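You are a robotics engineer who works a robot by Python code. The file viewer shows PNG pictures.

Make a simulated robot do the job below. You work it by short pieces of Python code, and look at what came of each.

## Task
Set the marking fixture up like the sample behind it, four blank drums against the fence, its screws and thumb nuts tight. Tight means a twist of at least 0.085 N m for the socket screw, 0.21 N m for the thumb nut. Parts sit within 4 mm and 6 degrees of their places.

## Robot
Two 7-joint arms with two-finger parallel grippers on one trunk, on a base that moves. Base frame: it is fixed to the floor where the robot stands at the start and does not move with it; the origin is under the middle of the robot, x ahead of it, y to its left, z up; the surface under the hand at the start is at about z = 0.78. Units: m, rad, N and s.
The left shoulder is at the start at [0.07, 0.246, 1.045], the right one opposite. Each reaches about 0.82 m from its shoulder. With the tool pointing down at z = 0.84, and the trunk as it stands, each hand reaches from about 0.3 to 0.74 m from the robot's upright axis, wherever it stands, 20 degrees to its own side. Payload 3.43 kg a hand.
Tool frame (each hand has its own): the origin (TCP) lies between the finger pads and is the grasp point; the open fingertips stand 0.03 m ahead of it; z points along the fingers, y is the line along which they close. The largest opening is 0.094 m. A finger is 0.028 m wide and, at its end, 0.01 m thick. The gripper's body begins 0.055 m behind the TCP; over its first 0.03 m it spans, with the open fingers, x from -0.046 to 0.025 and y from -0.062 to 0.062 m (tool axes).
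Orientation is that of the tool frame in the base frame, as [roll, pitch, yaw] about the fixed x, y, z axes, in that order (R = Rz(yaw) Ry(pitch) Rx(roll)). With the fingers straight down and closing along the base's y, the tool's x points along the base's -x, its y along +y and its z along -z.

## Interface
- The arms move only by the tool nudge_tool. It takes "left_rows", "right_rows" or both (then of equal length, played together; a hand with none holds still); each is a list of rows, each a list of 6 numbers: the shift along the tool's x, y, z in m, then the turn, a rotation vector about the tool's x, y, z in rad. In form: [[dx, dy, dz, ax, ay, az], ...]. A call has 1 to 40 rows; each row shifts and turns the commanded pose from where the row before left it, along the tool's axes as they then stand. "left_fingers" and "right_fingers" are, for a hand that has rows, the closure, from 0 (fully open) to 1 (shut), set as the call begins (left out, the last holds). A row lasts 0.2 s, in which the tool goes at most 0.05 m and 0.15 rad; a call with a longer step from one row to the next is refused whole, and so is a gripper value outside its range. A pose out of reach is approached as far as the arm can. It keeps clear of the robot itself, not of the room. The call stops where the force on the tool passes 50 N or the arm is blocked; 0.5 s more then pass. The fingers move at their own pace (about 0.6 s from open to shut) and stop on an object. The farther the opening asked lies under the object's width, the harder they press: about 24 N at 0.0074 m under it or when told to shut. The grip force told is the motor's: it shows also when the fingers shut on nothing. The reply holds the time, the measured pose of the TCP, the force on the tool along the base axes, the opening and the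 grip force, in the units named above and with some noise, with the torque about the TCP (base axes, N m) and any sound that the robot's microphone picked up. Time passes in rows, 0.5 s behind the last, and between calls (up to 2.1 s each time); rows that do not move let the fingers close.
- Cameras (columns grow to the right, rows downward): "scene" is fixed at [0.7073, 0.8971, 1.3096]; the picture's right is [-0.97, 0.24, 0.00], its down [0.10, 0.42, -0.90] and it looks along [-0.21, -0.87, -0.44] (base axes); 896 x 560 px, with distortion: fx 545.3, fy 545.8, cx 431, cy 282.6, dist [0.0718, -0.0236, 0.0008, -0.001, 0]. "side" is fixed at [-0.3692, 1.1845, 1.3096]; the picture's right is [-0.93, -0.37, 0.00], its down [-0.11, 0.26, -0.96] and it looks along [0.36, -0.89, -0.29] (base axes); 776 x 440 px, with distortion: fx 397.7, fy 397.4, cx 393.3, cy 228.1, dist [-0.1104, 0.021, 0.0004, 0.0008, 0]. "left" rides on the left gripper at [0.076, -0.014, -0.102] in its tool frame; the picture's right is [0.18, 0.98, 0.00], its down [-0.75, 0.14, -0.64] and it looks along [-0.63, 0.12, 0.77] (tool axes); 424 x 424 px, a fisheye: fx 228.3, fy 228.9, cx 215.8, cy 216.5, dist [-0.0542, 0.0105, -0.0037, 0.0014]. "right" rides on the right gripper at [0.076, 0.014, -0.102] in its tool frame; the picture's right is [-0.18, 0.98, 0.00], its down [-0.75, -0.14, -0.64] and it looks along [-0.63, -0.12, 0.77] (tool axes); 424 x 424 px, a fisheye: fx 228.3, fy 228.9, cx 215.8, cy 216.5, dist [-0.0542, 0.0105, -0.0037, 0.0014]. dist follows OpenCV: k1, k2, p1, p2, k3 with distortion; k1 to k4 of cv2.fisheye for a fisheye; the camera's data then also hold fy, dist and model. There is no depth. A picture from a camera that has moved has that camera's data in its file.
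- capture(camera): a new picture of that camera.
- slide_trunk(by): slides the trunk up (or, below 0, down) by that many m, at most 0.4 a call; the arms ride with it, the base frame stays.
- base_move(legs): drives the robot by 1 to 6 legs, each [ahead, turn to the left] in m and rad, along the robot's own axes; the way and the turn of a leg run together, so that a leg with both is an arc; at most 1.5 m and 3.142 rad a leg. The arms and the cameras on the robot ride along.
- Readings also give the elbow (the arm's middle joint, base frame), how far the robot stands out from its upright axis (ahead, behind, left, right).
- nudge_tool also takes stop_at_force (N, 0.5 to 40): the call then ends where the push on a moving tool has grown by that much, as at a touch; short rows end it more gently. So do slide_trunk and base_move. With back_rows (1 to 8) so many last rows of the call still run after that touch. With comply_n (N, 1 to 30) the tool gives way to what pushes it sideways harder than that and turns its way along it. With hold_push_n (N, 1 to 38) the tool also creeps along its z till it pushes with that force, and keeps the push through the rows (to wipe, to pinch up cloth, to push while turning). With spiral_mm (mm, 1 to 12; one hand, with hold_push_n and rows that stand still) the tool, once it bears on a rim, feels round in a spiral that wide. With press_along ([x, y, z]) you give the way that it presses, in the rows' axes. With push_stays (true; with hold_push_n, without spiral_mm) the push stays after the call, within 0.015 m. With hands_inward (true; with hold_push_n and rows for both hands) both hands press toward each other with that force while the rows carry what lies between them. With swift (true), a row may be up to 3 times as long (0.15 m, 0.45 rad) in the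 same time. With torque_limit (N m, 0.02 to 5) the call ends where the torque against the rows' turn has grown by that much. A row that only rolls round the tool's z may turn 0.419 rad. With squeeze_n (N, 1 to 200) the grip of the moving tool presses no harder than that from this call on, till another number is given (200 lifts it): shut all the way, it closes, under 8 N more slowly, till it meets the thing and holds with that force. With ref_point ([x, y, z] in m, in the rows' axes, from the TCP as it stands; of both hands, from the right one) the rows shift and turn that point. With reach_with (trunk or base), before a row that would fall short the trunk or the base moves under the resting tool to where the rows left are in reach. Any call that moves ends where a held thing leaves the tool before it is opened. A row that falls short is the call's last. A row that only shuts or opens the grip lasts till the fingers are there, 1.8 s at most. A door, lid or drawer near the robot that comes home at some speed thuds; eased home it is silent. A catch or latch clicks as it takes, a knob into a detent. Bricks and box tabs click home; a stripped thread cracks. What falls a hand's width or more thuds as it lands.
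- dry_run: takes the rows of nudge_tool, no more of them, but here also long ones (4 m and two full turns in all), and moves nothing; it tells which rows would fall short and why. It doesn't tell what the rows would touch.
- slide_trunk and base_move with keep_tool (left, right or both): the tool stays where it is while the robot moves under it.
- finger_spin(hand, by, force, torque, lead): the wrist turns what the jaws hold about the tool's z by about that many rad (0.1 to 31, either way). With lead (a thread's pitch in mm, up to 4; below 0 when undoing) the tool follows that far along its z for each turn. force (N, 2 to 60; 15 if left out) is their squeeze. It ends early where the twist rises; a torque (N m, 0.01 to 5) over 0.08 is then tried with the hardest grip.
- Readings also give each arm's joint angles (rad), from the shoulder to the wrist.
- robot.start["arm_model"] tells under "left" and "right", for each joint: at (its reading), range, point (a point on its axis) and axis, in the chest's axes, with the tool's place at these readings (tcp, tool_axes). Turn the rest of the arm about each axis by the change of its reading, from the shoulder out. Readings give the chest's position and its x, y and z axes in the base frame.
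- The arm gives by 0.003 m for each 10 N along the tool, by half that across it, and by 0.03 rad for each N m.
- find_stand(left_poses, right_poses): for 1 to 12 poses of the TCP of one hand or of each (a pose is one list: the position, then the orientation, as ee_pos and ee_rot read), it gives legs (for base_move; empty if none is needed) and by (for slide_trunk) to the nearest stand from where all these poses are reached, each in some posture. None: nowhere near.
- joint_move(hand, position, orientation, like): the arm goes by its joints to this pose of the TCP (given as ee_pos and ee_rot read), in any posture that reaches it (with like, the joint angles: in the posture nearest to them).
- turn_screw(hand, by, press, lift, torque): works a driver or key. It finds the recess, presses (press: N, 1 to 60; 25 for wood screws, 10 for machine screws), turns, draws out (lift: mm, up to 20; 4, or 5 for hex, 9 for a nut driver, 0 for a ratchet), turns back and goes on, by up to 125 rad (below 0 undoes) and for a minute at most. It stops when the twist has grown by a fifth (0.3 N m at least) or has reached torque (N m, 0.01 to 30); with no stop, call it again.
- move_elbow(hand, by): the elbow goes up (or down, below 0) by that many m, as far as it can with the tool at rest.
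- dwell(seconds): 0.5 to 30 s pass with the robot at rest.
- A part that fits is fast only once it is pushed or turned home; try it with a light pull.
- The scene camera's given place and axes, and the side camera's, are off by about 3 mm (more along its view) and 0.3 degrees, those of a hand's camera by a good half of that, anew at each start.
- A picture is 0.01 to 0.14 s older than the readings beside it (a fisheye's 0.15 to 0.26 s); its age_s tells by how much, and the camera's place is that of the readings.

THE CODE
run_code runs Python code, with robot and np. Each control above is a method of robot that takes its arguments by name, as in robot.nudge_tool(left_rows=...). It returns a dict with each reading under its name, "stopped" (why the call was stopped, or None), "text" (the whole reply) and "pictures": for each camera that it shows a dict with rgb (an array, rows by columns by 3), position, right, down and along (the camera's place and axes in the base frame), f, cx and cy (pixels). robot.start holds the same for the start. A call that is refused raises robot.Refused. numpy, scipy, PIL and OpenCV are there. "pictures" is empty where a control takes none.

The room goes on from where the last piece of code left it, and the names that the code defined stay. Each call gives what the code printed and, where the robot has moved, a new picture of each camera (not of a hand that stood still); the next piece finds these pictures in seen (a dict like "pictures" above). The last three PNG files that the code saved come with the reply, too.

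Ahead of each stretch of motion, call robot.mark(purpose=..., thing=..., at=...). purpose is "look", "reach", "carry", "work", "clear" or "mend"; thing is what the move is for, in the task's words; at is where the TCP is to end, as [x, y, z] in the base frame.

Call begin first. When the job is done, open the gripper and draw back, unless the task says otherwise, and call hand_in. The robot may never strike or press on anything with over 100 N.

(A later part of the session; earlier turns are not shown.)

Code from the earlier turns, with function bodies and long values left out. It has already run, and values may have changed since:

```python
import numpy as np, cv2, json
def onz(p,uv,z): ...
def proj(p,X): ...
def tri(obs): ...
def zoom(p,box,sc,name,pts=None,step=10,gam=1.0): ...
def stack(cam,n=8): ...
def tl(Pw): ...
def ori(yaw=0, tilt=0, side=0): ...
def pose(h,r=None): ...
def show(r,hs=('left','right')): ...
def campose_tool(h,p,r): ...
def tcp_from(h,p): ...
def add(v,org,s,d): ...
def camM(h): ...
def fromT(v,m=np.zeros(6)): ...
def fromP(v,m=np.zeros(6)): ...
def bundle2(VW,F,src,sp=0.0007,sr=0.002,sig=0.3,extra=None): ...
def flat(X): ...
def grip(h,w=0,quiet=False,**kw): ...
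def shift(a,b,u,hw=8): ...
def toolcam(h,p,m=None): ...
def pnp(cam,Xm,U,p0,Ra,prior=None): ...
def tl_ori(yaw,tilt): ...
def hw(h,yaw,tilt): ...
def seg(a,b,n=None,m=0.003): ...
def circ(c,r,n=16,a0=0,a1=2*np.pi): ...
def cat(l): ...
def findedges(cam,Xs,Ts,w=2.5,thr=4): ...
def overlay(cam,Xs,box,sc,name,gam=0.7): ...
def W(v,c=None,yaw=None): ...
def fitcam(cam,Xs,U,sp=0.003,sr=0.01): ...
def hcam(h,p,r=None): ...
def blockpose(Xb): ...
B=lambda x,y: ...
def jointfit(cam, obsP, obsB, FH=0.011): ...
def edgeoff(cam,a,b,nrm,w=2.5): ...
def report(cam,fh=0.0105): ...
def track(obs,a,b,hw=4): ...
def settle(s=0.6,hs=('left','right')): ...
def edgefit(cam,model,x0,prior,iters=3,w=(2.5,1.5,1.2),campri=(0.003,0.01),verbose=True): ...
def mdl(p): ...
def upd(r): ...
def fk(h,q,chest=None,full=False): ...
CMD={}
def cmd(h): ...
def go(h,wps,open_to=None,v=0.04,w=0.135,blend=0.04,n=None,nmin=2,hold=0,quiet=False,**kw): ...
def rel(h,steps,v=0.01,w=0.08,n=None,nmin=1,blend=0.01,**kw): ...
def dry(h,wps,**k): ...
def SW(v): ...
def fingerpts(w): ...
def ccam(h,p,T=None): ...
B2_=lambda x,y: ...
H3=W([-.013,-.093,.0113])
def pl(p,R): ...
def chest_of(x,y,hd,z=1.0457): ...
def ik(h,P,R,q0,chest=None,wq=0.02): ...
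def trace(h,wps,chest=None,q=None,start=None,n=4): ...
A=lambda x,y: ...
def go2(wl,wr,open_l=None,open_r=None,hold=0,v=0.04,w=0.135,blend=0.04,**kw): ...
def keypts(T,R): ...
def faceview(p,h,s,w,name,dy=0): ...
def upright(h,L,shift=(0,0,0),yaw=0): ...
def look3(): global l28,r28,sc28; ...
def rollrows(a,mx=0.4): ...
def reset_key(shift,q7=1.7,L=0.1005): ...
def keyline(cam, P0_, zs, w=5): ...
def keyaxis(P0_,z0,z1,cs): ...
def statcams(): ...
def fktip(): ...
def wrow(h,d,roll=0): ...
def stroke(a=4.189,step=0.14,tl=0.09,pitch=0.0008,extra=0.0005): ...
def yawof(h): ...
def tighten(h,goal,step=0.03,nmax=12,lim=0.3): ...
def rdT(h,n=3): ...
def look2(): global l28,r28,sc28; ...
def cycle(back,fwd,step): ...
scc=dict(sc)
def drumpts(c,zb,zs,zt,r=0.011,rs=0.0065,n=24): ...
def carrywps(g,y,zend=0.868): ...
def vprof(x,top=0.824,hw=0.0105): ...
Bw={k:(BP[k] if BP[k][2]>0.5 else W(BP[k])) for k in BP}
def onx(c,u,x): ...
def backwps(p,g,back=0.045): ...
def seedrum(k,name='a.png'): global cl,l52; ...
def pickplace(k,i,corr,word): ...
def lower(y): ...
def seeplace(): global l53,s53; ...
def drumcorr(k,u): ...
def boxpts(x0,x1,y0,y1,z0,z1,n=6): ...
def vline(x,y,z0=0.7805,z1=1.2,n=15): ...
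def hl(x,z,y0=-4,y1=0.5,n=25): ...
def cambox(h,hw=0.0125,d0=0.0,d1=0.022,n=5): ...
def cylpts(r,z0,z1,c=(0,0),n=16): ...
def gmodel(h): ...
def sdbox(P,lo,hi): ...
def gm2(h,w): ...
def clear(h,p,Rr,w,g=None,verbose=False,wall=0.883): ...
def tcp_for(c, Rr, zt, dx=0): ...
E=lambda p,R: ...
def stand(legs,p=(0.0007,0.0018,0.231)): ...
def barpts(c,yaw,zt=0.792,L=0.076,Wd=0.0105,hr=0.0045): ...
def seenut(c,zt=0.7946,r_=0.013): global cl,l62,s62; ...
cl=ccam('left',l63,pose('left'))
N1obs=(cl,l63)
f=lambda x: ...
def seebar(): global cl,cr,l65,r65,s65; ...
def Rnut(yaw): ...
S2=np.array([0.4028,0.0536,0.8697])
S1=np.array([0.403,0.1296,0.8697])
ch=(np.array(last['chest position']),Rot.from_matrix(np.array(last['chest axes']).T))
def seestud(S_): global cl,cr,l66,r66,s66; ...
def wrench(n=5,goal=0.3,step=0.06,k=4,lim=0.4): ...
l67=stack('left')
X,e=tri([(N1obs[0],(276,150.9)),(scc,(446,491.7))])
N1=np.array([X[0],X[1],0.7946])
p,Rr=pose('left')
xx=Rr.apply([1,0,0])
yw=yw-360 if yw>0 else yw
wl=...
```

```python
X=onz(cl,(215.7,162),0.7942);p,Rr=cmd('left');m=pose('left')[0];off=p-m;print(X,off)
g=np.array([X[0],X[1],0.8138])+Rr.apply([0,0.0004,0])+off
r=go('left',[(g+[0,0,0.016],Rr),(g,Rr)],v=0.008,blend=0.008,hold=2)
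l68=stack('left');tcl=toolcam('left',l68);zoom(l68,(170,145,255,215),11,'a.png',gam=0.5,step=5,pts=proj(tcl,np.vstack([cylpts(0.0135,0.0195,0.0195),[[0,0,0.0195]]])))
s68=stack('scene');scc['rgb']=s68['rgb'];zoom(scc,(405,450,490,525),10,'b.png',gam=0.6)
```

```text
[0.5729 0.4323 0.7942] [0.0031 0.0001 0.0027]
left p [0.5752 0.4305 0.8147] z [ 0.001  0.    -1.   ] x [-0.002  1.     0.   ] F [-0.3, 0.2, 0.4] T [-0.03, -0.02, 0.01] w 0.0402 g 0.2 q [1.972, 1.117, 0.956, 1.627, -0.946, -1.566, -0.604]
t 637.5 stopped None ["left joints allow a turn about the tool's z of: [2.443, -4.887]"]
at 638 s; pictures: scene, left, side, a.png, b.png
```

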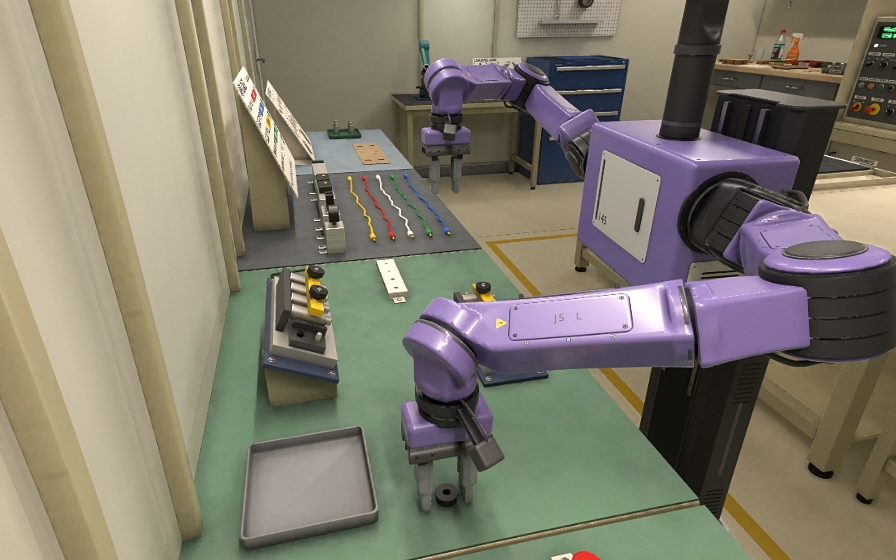

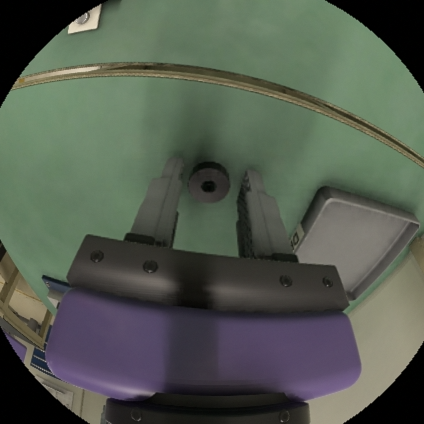

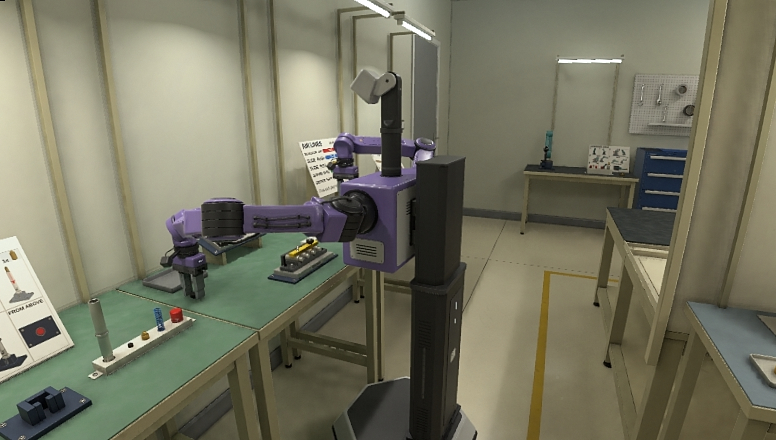

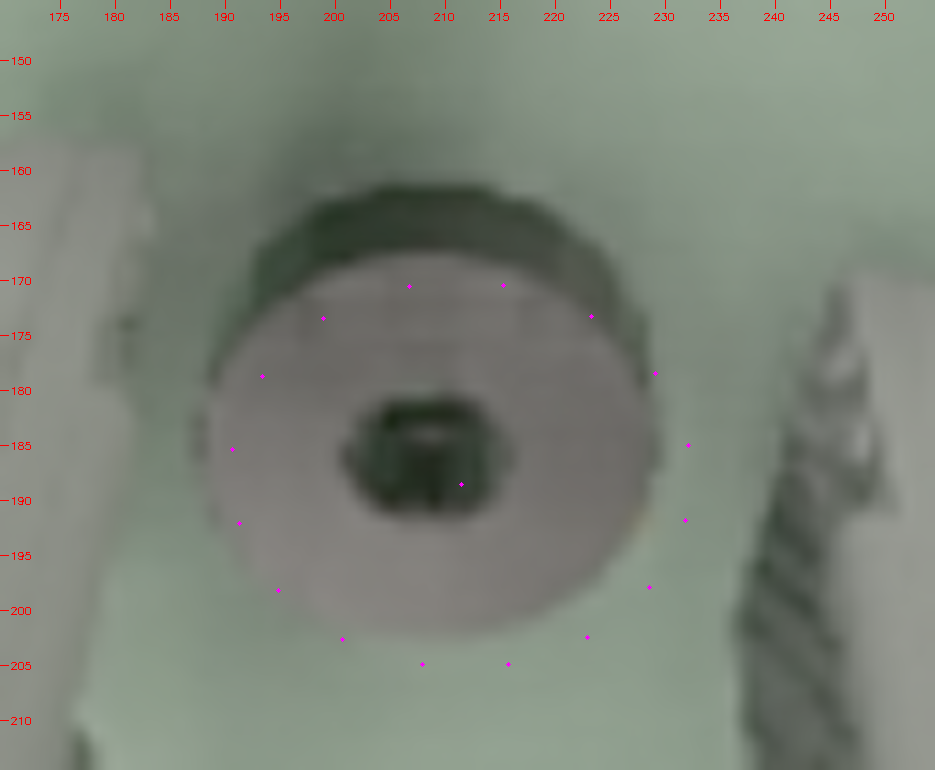

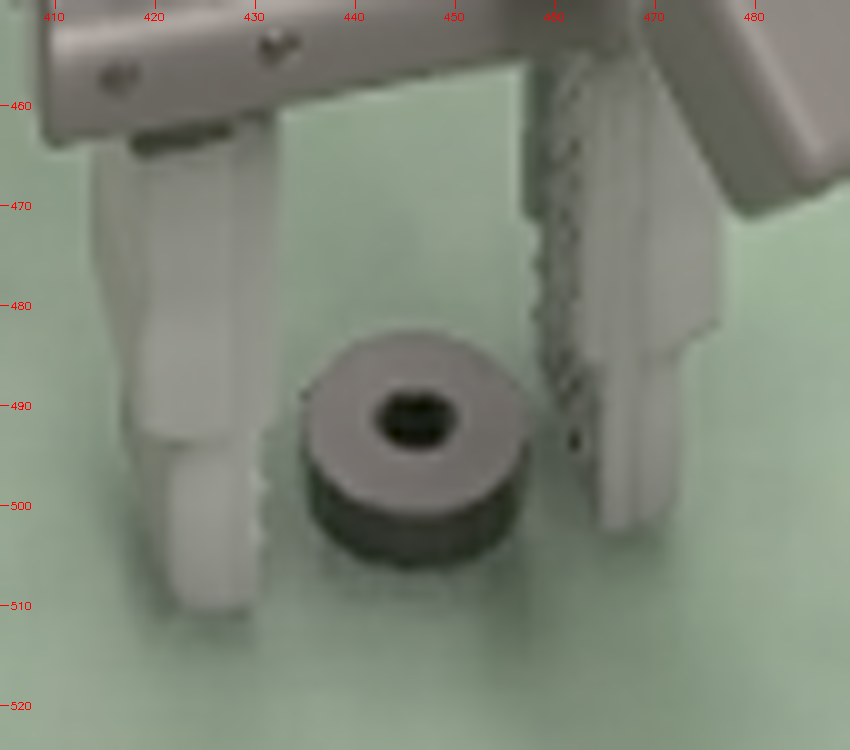

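```python
p,Rr=cmd('left')
r=go('left',[(p+Rr.apply([0.0011,-0.0013,0.0005]),Rr)],v=0.003,quiet=True)
r=grip('left',0)
assert 0.024<r['left_width']<0.029
robot.mark(purpose='carry',thing='thumb nut onto the left stud',at=[0.403,0.1296,0.893])
p,Rr=cmd('left')
t=S1+[0.0005,0.0015,0.005+0.0333]
wl=[(p+[0,0,0.05],ori(-82)),(np.array([0.48,0.27,0.945]),ori(-20)),(t+[0,0,0.025],ori(42)),(t,ori(45))]
r=go('left',wl,hold=3,blend=0.025)
seestud(S1);tcl=toolcam('left',l66);zoom(l66,(170,145,255,215),11,'c.png',gam=0.5,step=5,pts=proj(tcl,np.vstack([cylpts(0.0135,0.0195,0.0195),[[0,0,0.0195]]])))
```

```text
left p [0.5745 0.4332 0.8147] z [ 0.001  0.    -1.   ] x [-0.002  1.     0.   ] F [-0.1, -0.4, 0.2] T [-0.02, -0.01, 0.0] w 0.0269 g 23.9 q [1.974, 1.124, 0.955, 1.632, -0.949, -1.566, -0.604]
t 639.0 stopped None ["left joints allow a turn about the tool's z of: [2.443, -4.887]"]
left p [0.4024 0.1317 0.9056] z [-0.005 -0.005 -1.   ] x [-0.707 -0.707  0.007] F [-0.4, -0.4, -0.2] T [0.01, -0.03, 0.0] w 0.0269 g 23.5 q [2.578, 0.372, 0.803, 2.159, -0.489, -1.138, 2.323]
t 643.7 stopped None ["left joints allow a turn about the tool's z of: [6.283, -1.396]"]
at 644 s; pictures: scene, left, side, a.png, b.png, c.png
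```

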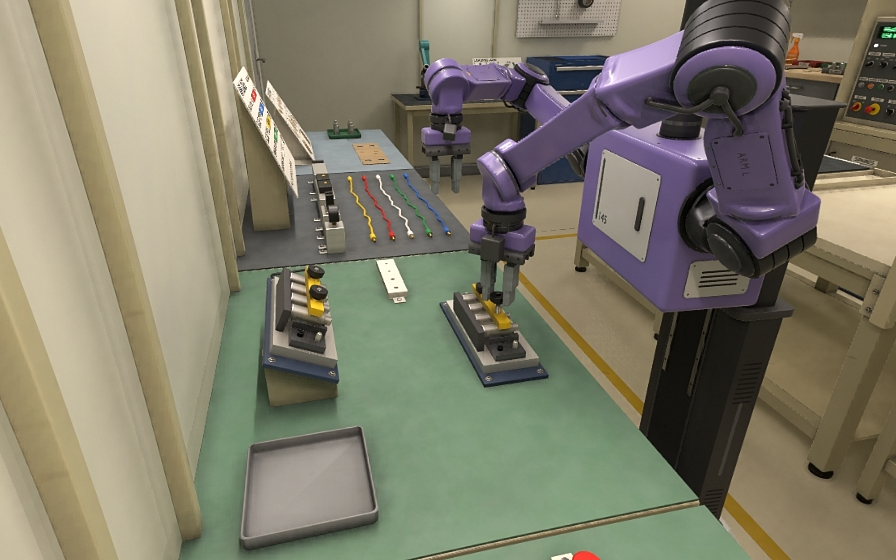

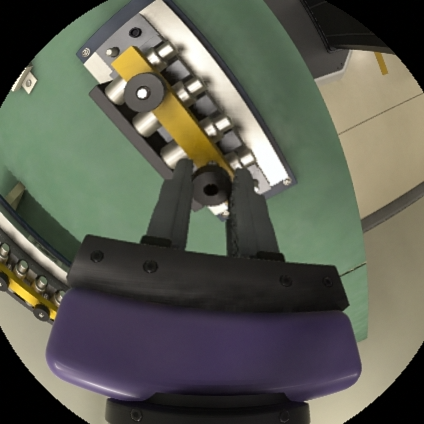

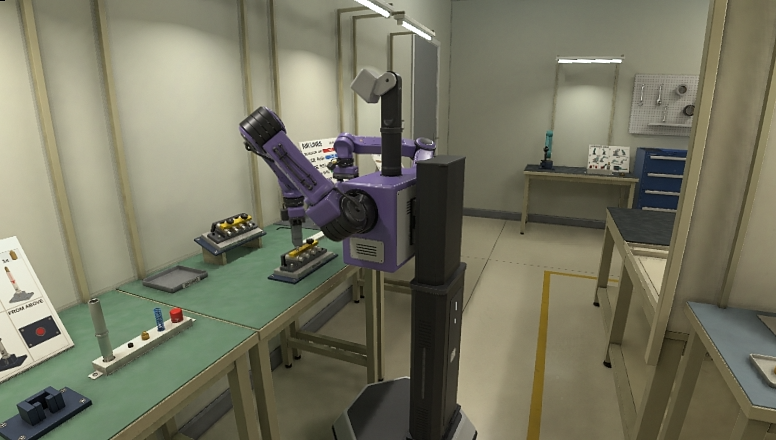

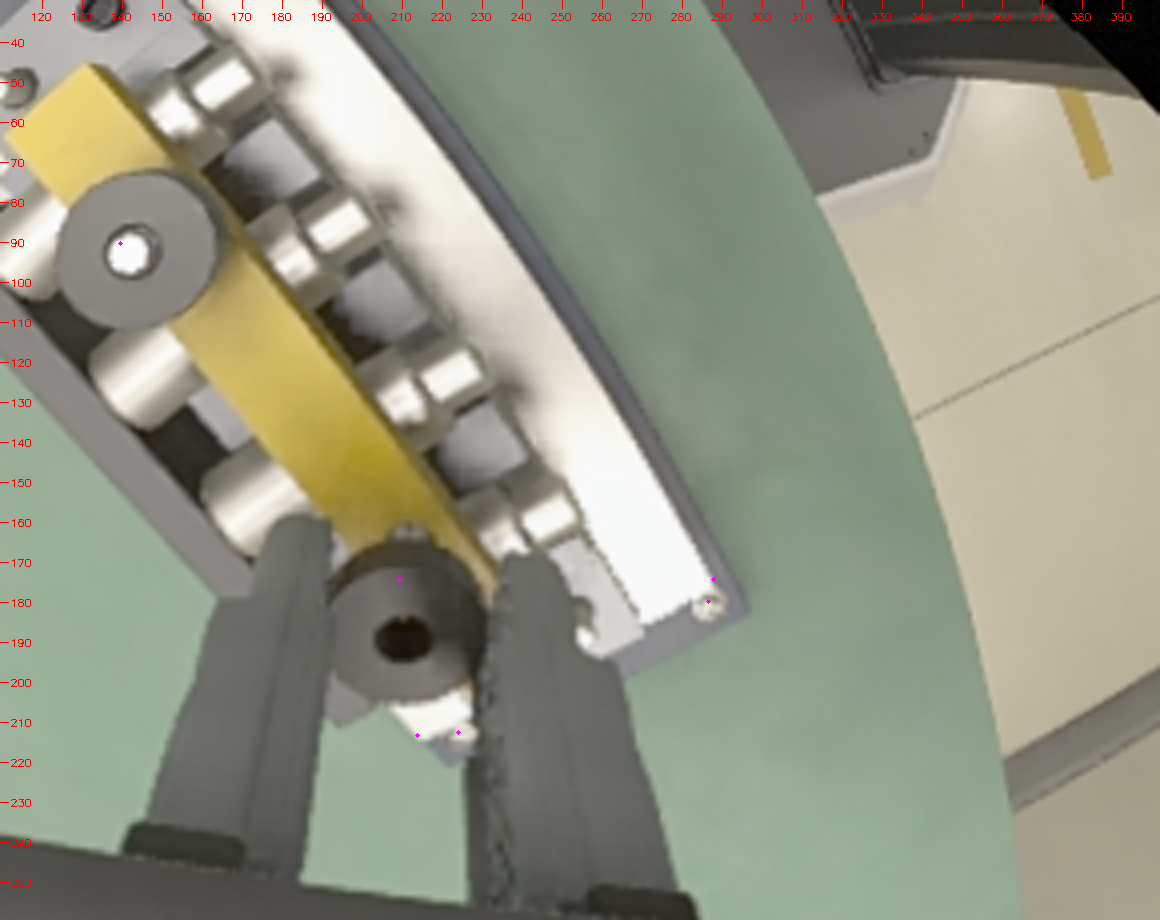

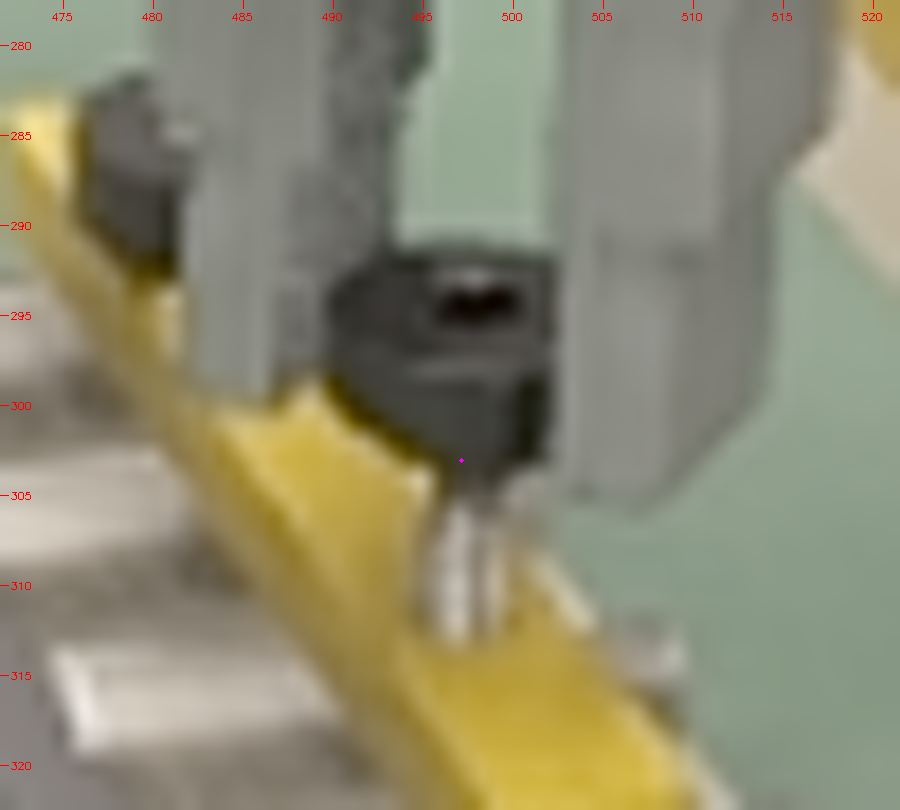

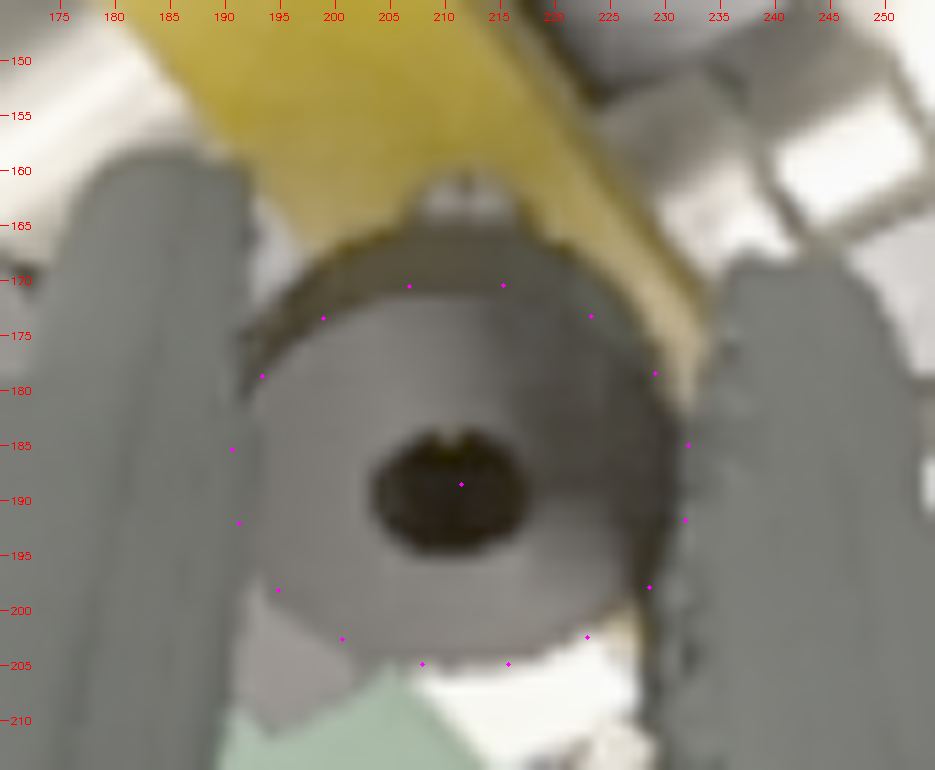

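```python
Xs=np.array([Bw['B1'],Bw['B2'],S2,H3+[0,0,0.005],Bw['B4'],Bw['C2']])
zoom(l66,(70,10,170,110),8,'a.png',gam=0.7,pts=proj(cl,Xs))
U_=np.array([(286.5,180.3),(225,213),(141.8,93),(134.3,33),(86.3,52.3),(214.5,214.5)])
cfl,dx,res=fitcam(cl,Xs,U_,sr=0.004);print('left',dx,res)
Xn,e=tri([(cfl,(210.5,189.3)),(scc,(498,294.2))]);print('nut top',Xn,e,'stud',S1)
p,Rr=pose('left');print('by readings',p+Rr.apply([-0.0003,-0.0004,0.0195]))
zoom(l66,(180,145,245,215),13,'b.png',gam=0.5,pts=proj(cfl,np.vstack([cylpts(0.004,0.854,0.854,c=S1[:2])])),step=5)
```

```text
left [-0.0009 -0.0013  0.0032 -0.0051  0.0015 -0.0041] [ 0.   0.4 -0.2  0.1  0.1  0.1  0.  -0.2 -0.2  0.1  0.1 -0.6]
nut top [0.4029 0.1306 0.8871] [array([ 0.1, -0. ]), array([-0.,  0.])] stud [0.403  0.1296 0.8697]
by readings [0.4028 0.1315 0.8861]
at 644 s; pictures: a.png, b.png
```

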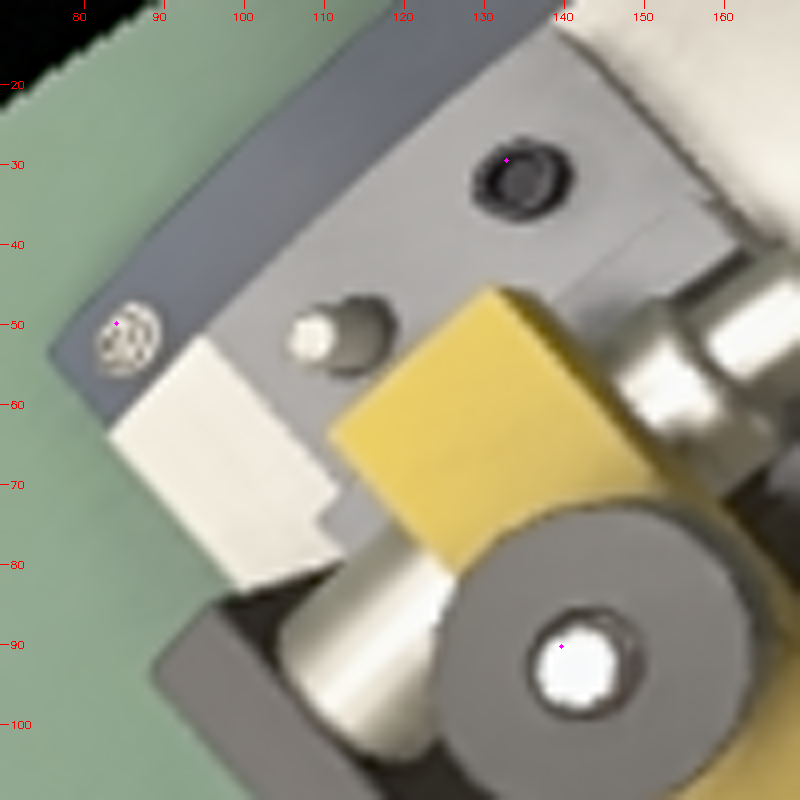

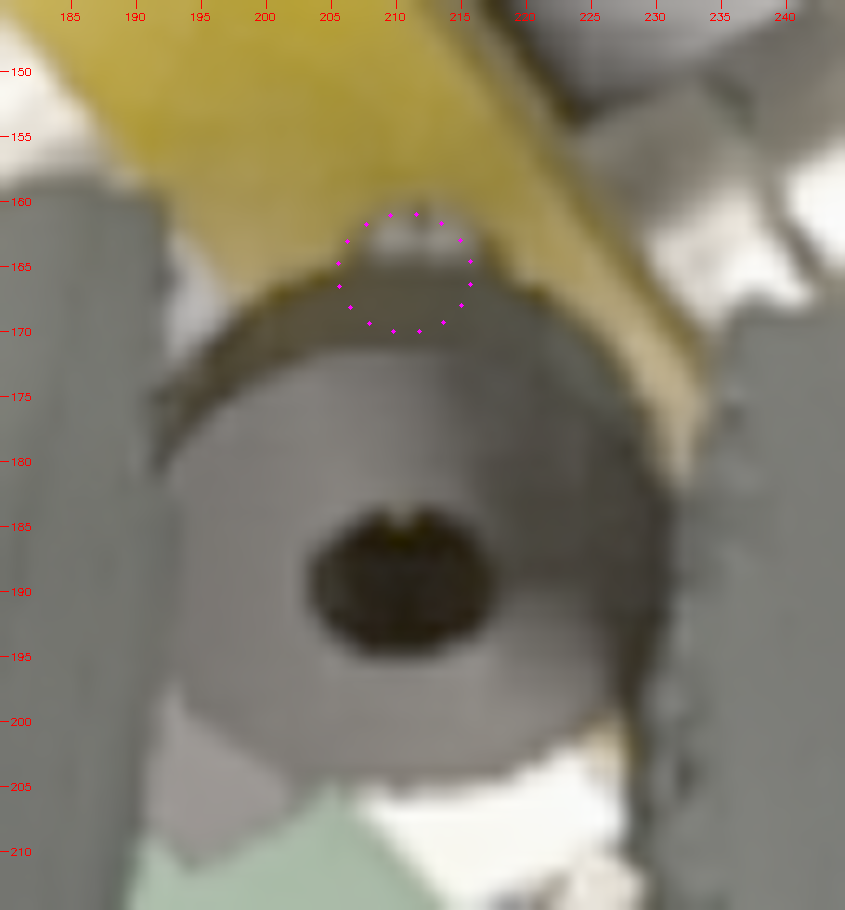

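```python
r=rel('left',[([0.0001,-0.0003,-0.003],0),([0,0,-0.013],0)],v=0.003,stop_at_force=5,blend=0.001)
seestud(S1);zoom(l66,(180,145,245,215),13,'a.png',gam=0.5,step=5)
```

```text
left p [0.403 0.131 0.894] z [-0.005 -0.005 -1.   ] x [-0.707 -0.707  0.007] F [-0.5, 0.6, -0.6] T [0.09, 0.01, -0.05] w 0.0269 g 23.9 q [2.552, 0.358, 0.794, 2.166, -0.531, -1.103, 2.332]
t 645.8 stopped stopped in row 8 (left hand): the force on the tool changed by as much as was asked; the commanded pose now lies on the row's line, as far along as the tool got ["left joints allow a turn about the tool's z of: [6.283, -1.396]", "stopped in row 8 (left hand): the force on the tool changed by as much as was asked; the commanded pose now lies on the row's line, as far along as the tool got"]
at 646 s; pictures: scene, left, side, b.png, a.png
```

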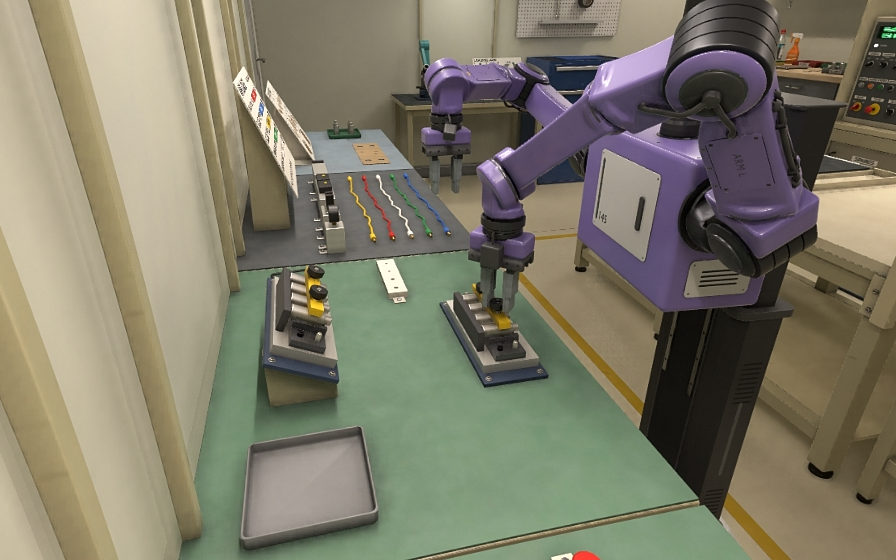

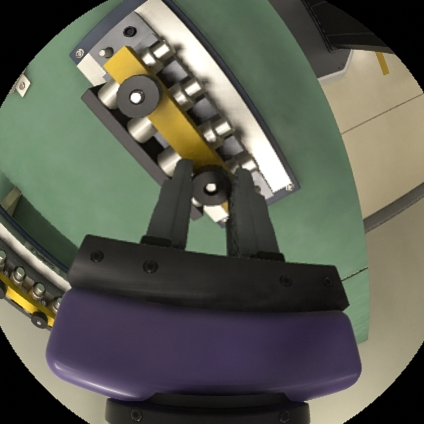

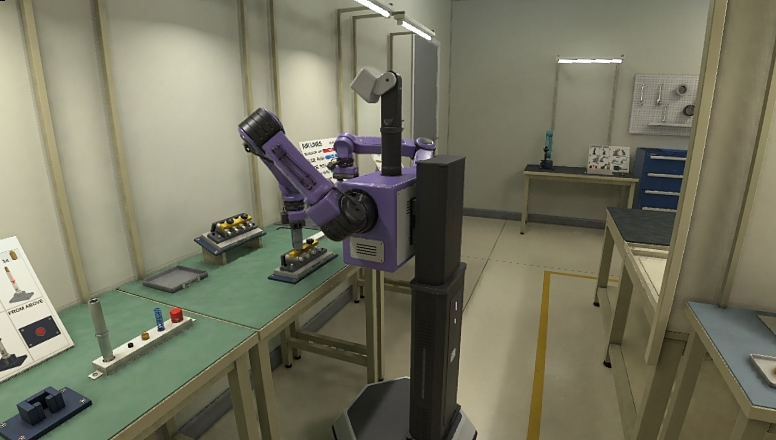

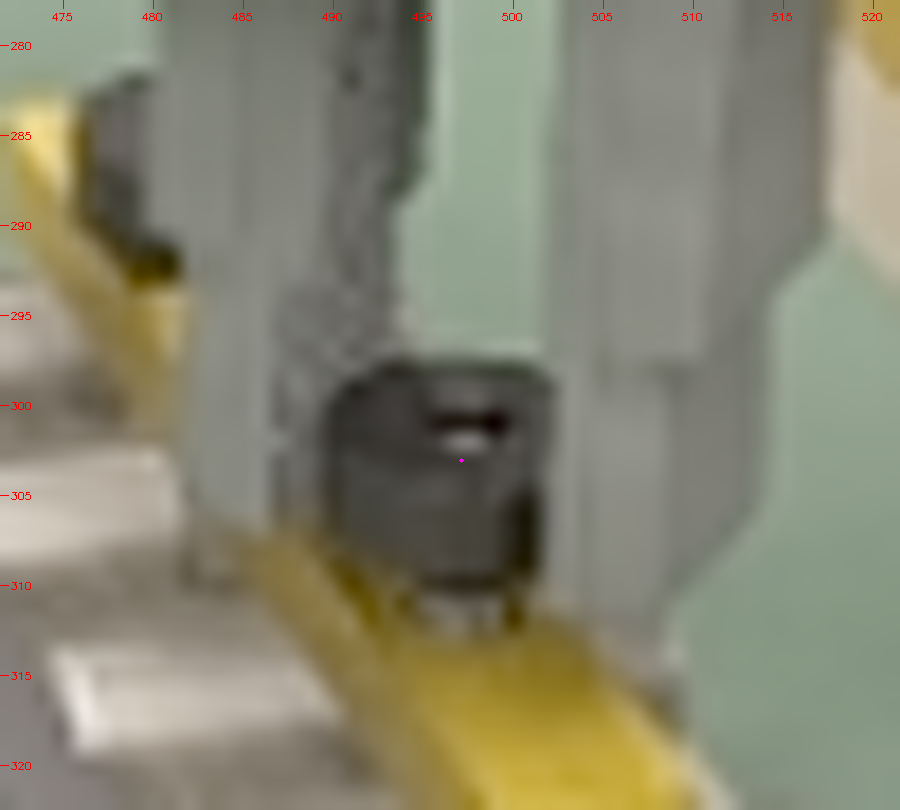

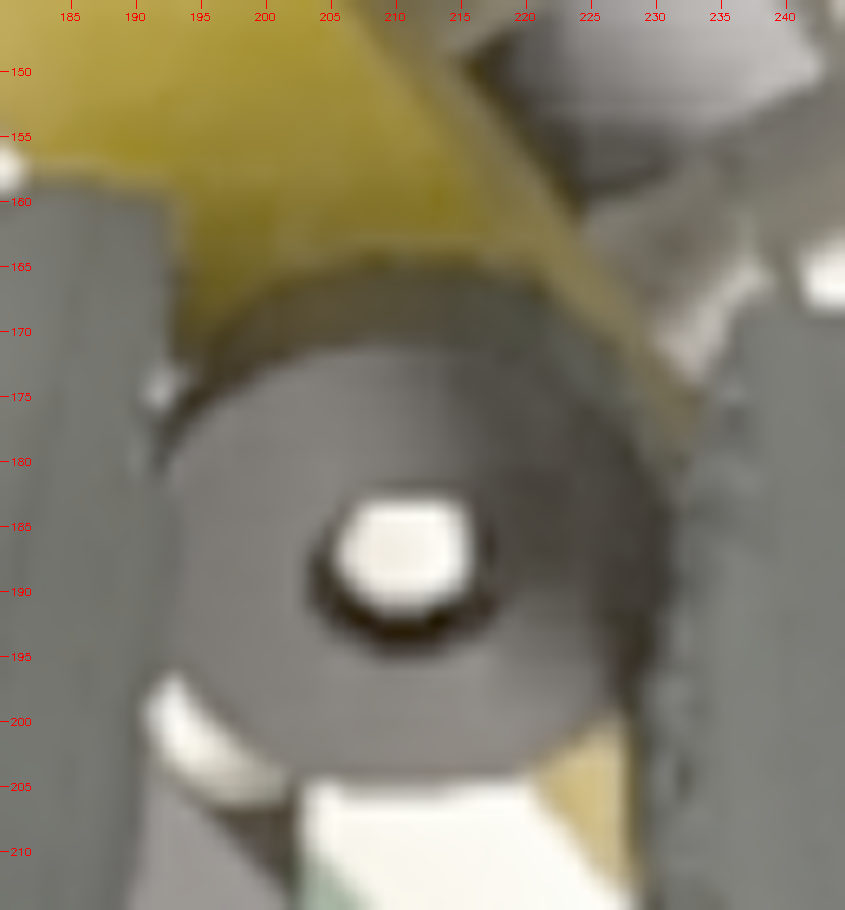

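```python
robot.mark(purpose='work',thing='left thumb nut (spin down and tighten)',at=[0.403,0.131,0.888])
CMD.pop('left',None)
r=upd(robot.nudge_tool(left_rows=rollrows(5.5,0.22),hold_push_n=4,torque_limit=0.15));show(r,('left',))
seestud(S1);zoom(l66,(180,145,245,215),13,'a.png',gam=0.5,step=5)
```

```text
left p [0.4032 0.1302 0.8927] z [ 0.002  0.001 -1.   ] x [ 0.001 -1.    -0.001] F [0.0, 1.6, 4.4] T [0.05, 0.02, 0.08] w 0.0269 g 24.1 q [1.733, 0.675, 1.538, 2.164, -0.82, -1.892, -2.552]
t 651.5 stopped None ["left joints allow a turn about the tool's z of: [1.047, -6.283]"]
at 652 s; pictures: scene, left, side, b.png, a.png
```

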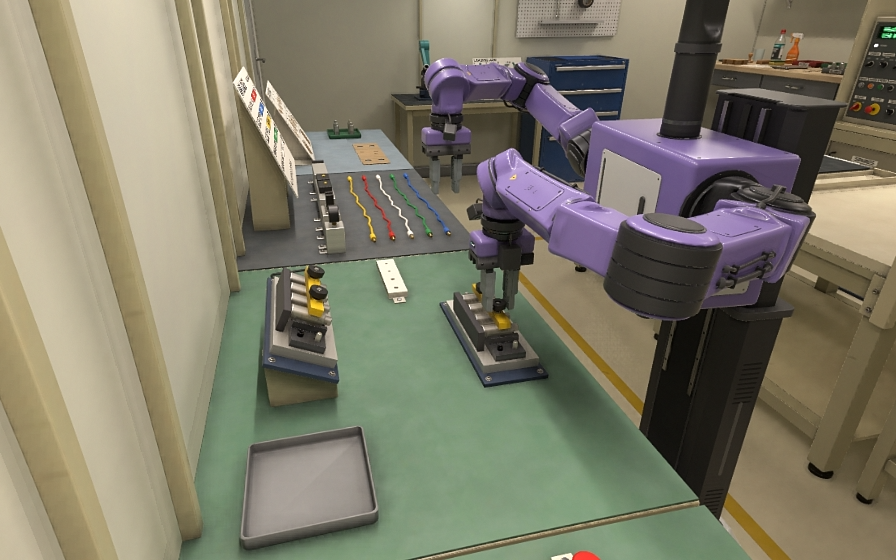

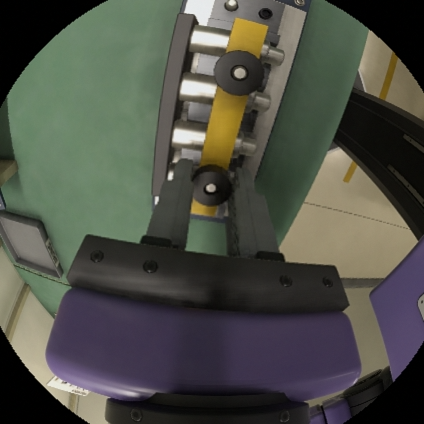

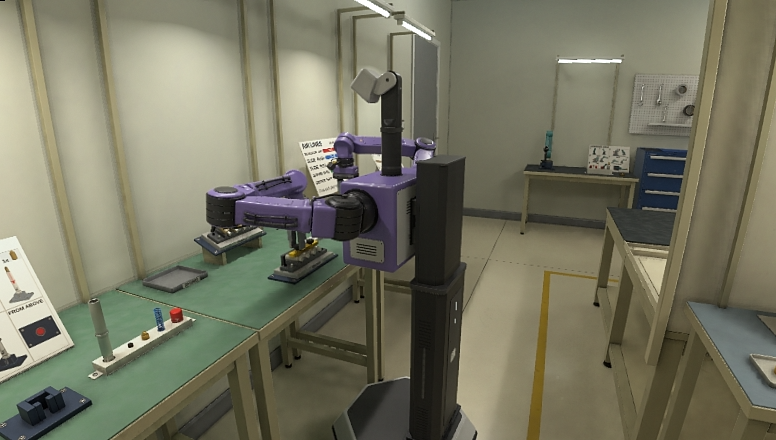

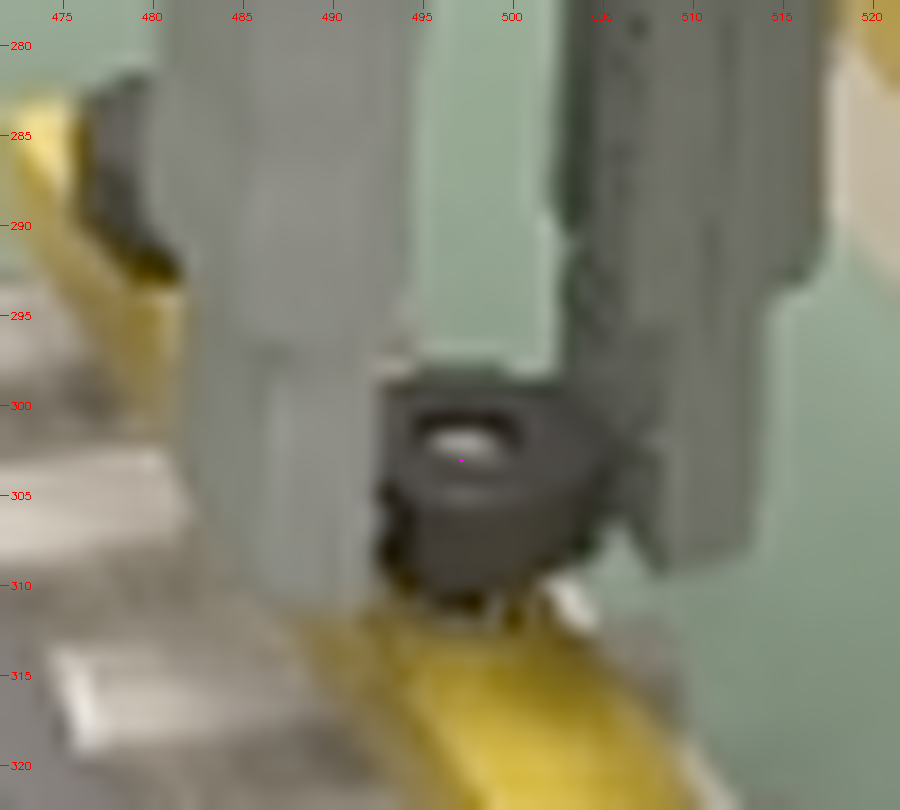

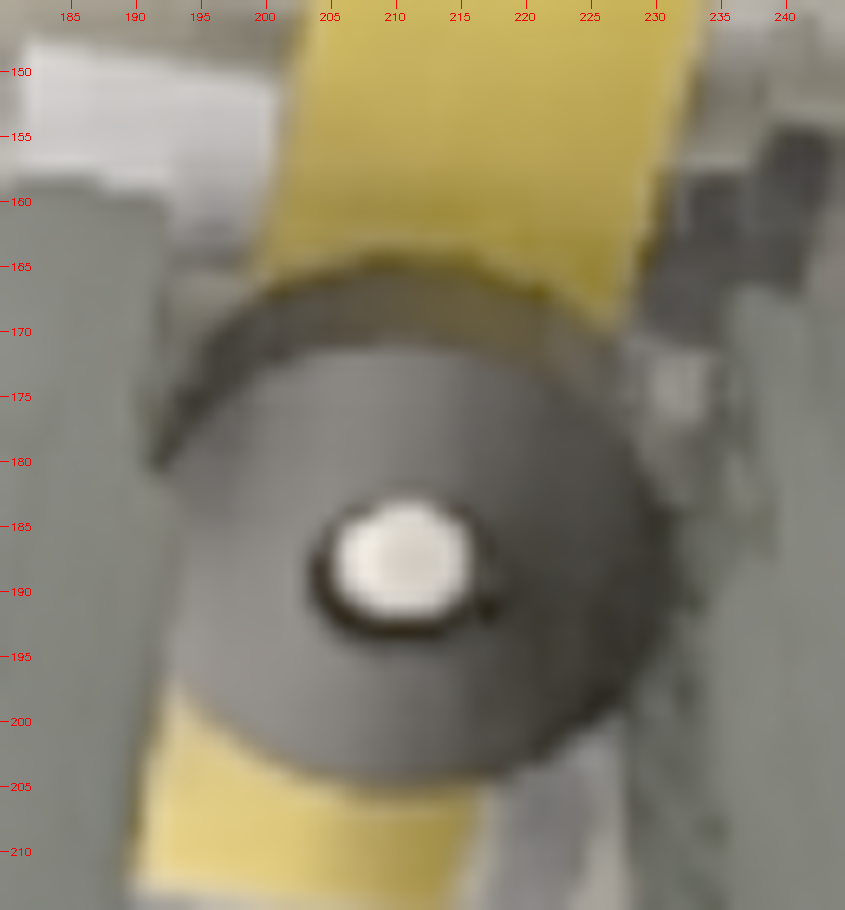

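```python
def nutcycle(feed,back=5.6,fwd=5.6,lim=0.16):
    r=upd(robot.nudge_tool(left_rows=[[0,0,feed,0,0,0]]+rollrows(-back,0.38)+[[0.]*6],left_fingers=1-0.036/0.094))
    if r['stopped']: show(r,('left',));return r
    r=grip('left',0,quiet=True);print(' grip',r['left_ee_pos'],r['left_ft_force'],r['left_width'],'q7',r['left_joint angles'][6])
    r=upd(robot.nudge_tool(left_rows=rollrows(fwd,0.28),torque_limit=lim))
    print(' end ',r['left_ee_pos'],r['left_ft_force'],r['left_torque'],r['left_width'],'q7',r['left_joint angles'][6],r['stopped'],'short' if 'out of reach' in r['text'] else '');return r
for i,feed in enumerate((-0.0005,0.0011,0.0011)):
    r=nutcycle(feed)
    if r['stopped'] or r['left_torque'][2]>0.12 or 'out of reach' in r['text']: break
seestud(S1);zoom(l66,(180,145,245,215),13,'a.png',gam=0.5,step=5)
```

```text
grip [0.4027, 0.1308, 0.8909] [-3.7, 2.2, -0.1] 0.0268 q7 2.014
 end  [0.4015, 0.131, 0.89] [-2.5, 2.5, 0.9] [0.04, 0.01, 0.04] 0.0267 q7 -2.552 None 
 grip [0.4023, 0.1307, 0.8911] [-3.6, 0.9, 1.9] 0.0265 q7 2.014
 end  [0.4036, 0.1314, 0.8898] [-1.1, 0.3, -1.1] [-0.01, 0.03, 0.04] 0.0265 q7 -2.553 None 
 grip [0.4025, 0.1313, 0.8902] [-0.1, 2.9, 0.4] 0.0268 q7 2.049
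 end  [0.403, 0.1316, 0.8883] [-4.3, 4.0, 0.5] [-0.03, -0.01, 0.07] 0.0268 q7 -2.55 None
at 680 s; pictures: scene, left, side, b.png, a.png
```

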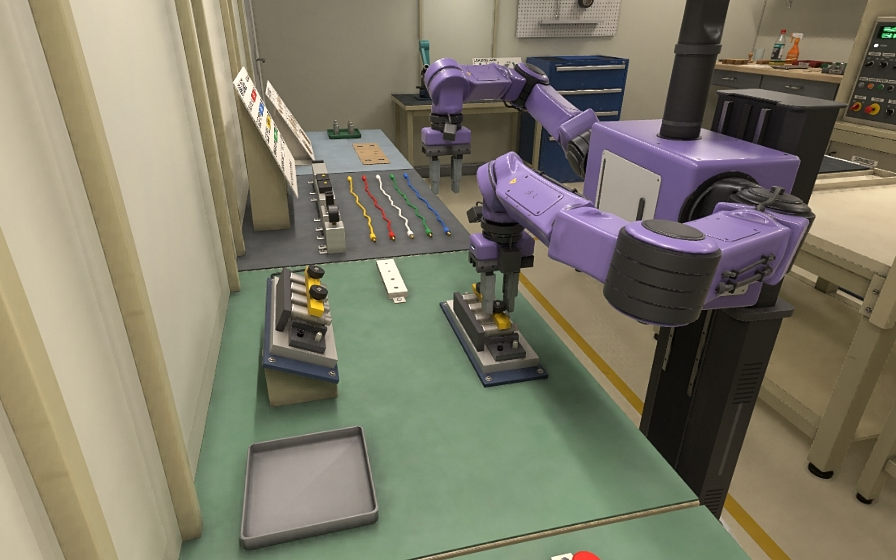

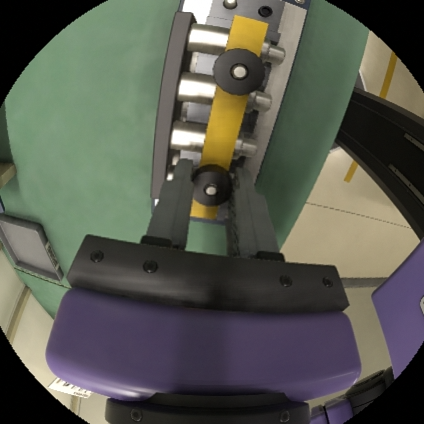

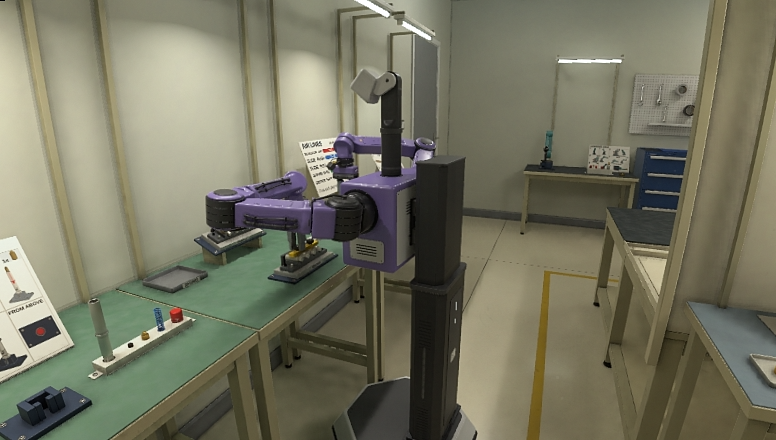

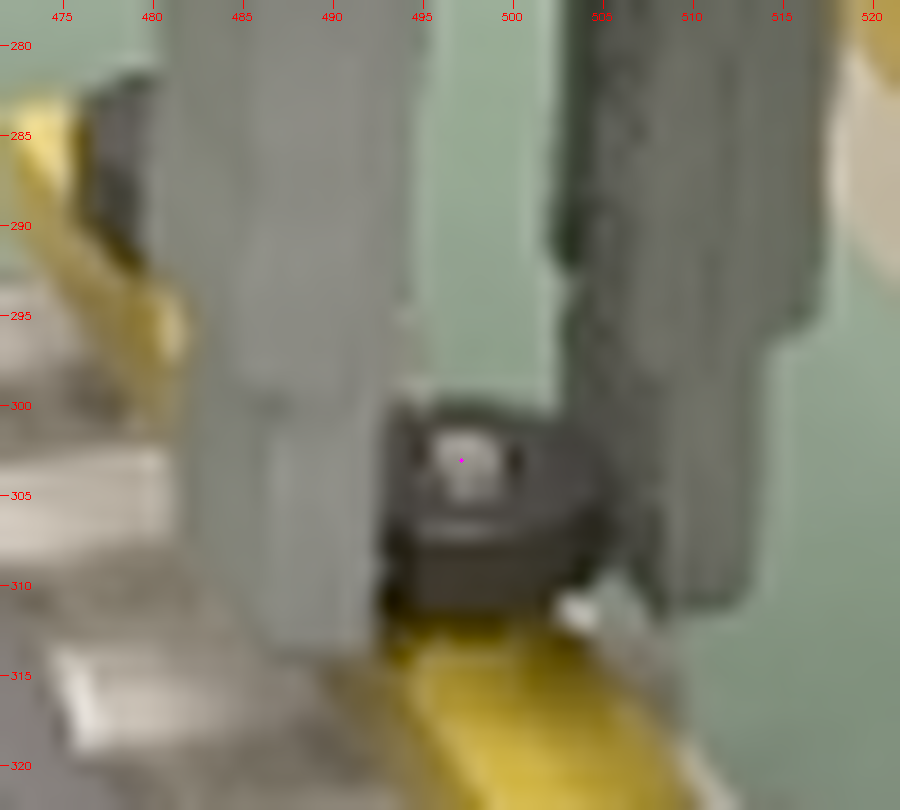

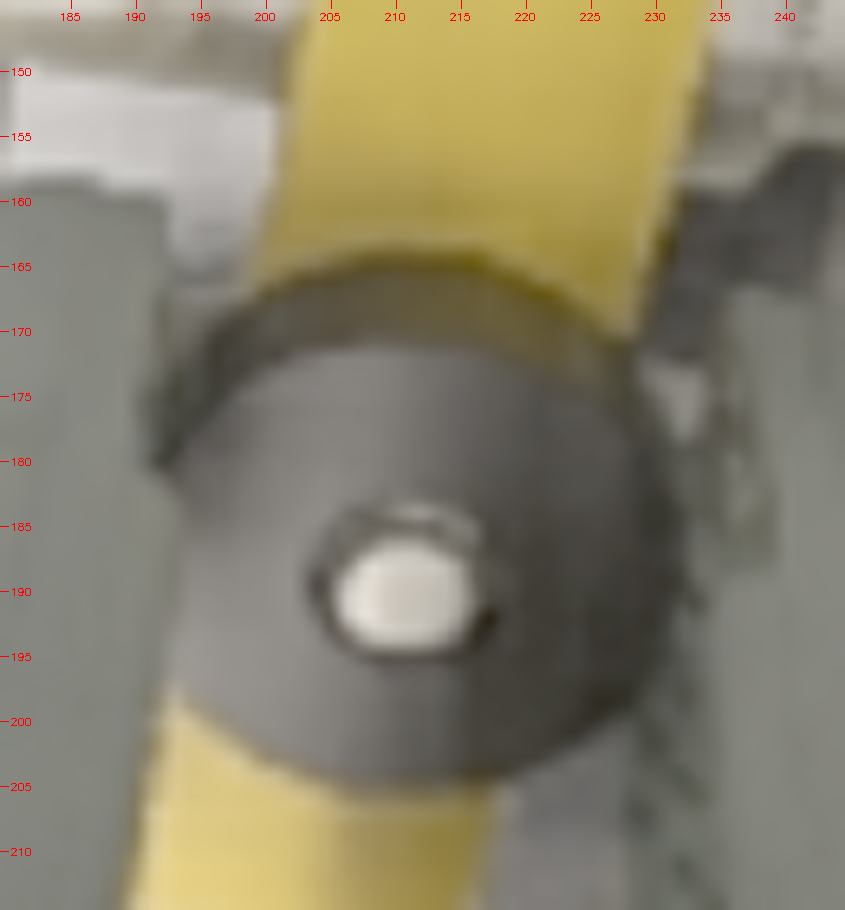

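```python
p,Rr=pose('left');d=Rr.inv().apply([-0.0006,0.0007,-0.0009])
r=upd(robot.nudge_tool(left_rows=[[float(v) for v in d]+[0,0,0]]+rollrows(-5.9,0.38)+[[0.]*6],left_fingers=1-0.036/0.094))
r=grip('left',0);y0=yawof('left')
r=upd(robot.nudge_tool(left_rows=rollrows(4.2,0.16),torque_limit=0.18));show(r,('left',));print('turn',(y0-yawof('left'))%(2*np.pi))
```

```text
left p [0.4023 0.1305 0.8892] z [ 0.001 -0.    -1.   ] x [-0.375 -0.927  0.   ] F [-0.5, 0.3, -0.1] T [0.04, 0.01, -0.03] w 0.0265 g 24.6 q [2.81, 0.028, 0.574, 2.169, -0.08, -0.845, 2.248]
t 684.4 stopped None ["left joints allow a turn about the tool's z of: [6.283, -1.047]"]
left p [0.4034 0.1321 0.8888] z [ 0.003 -0.004 -1.   ] x [0.991 0.133 0.002] F [2.7, 1.6, -0.3] T [0.04, 0.01, 0.01] w 0.0265 g 24.0 q [1.997, 0.646, 1.278, 2.173, -0.824, -1.62, -1.007]
t 690.5 stopped None ["left joints allow a turn about the tool's z of: [2.793, -5.236]"]
turn 4.195185307179586
at 690 s; pictures: scene, left, side
```

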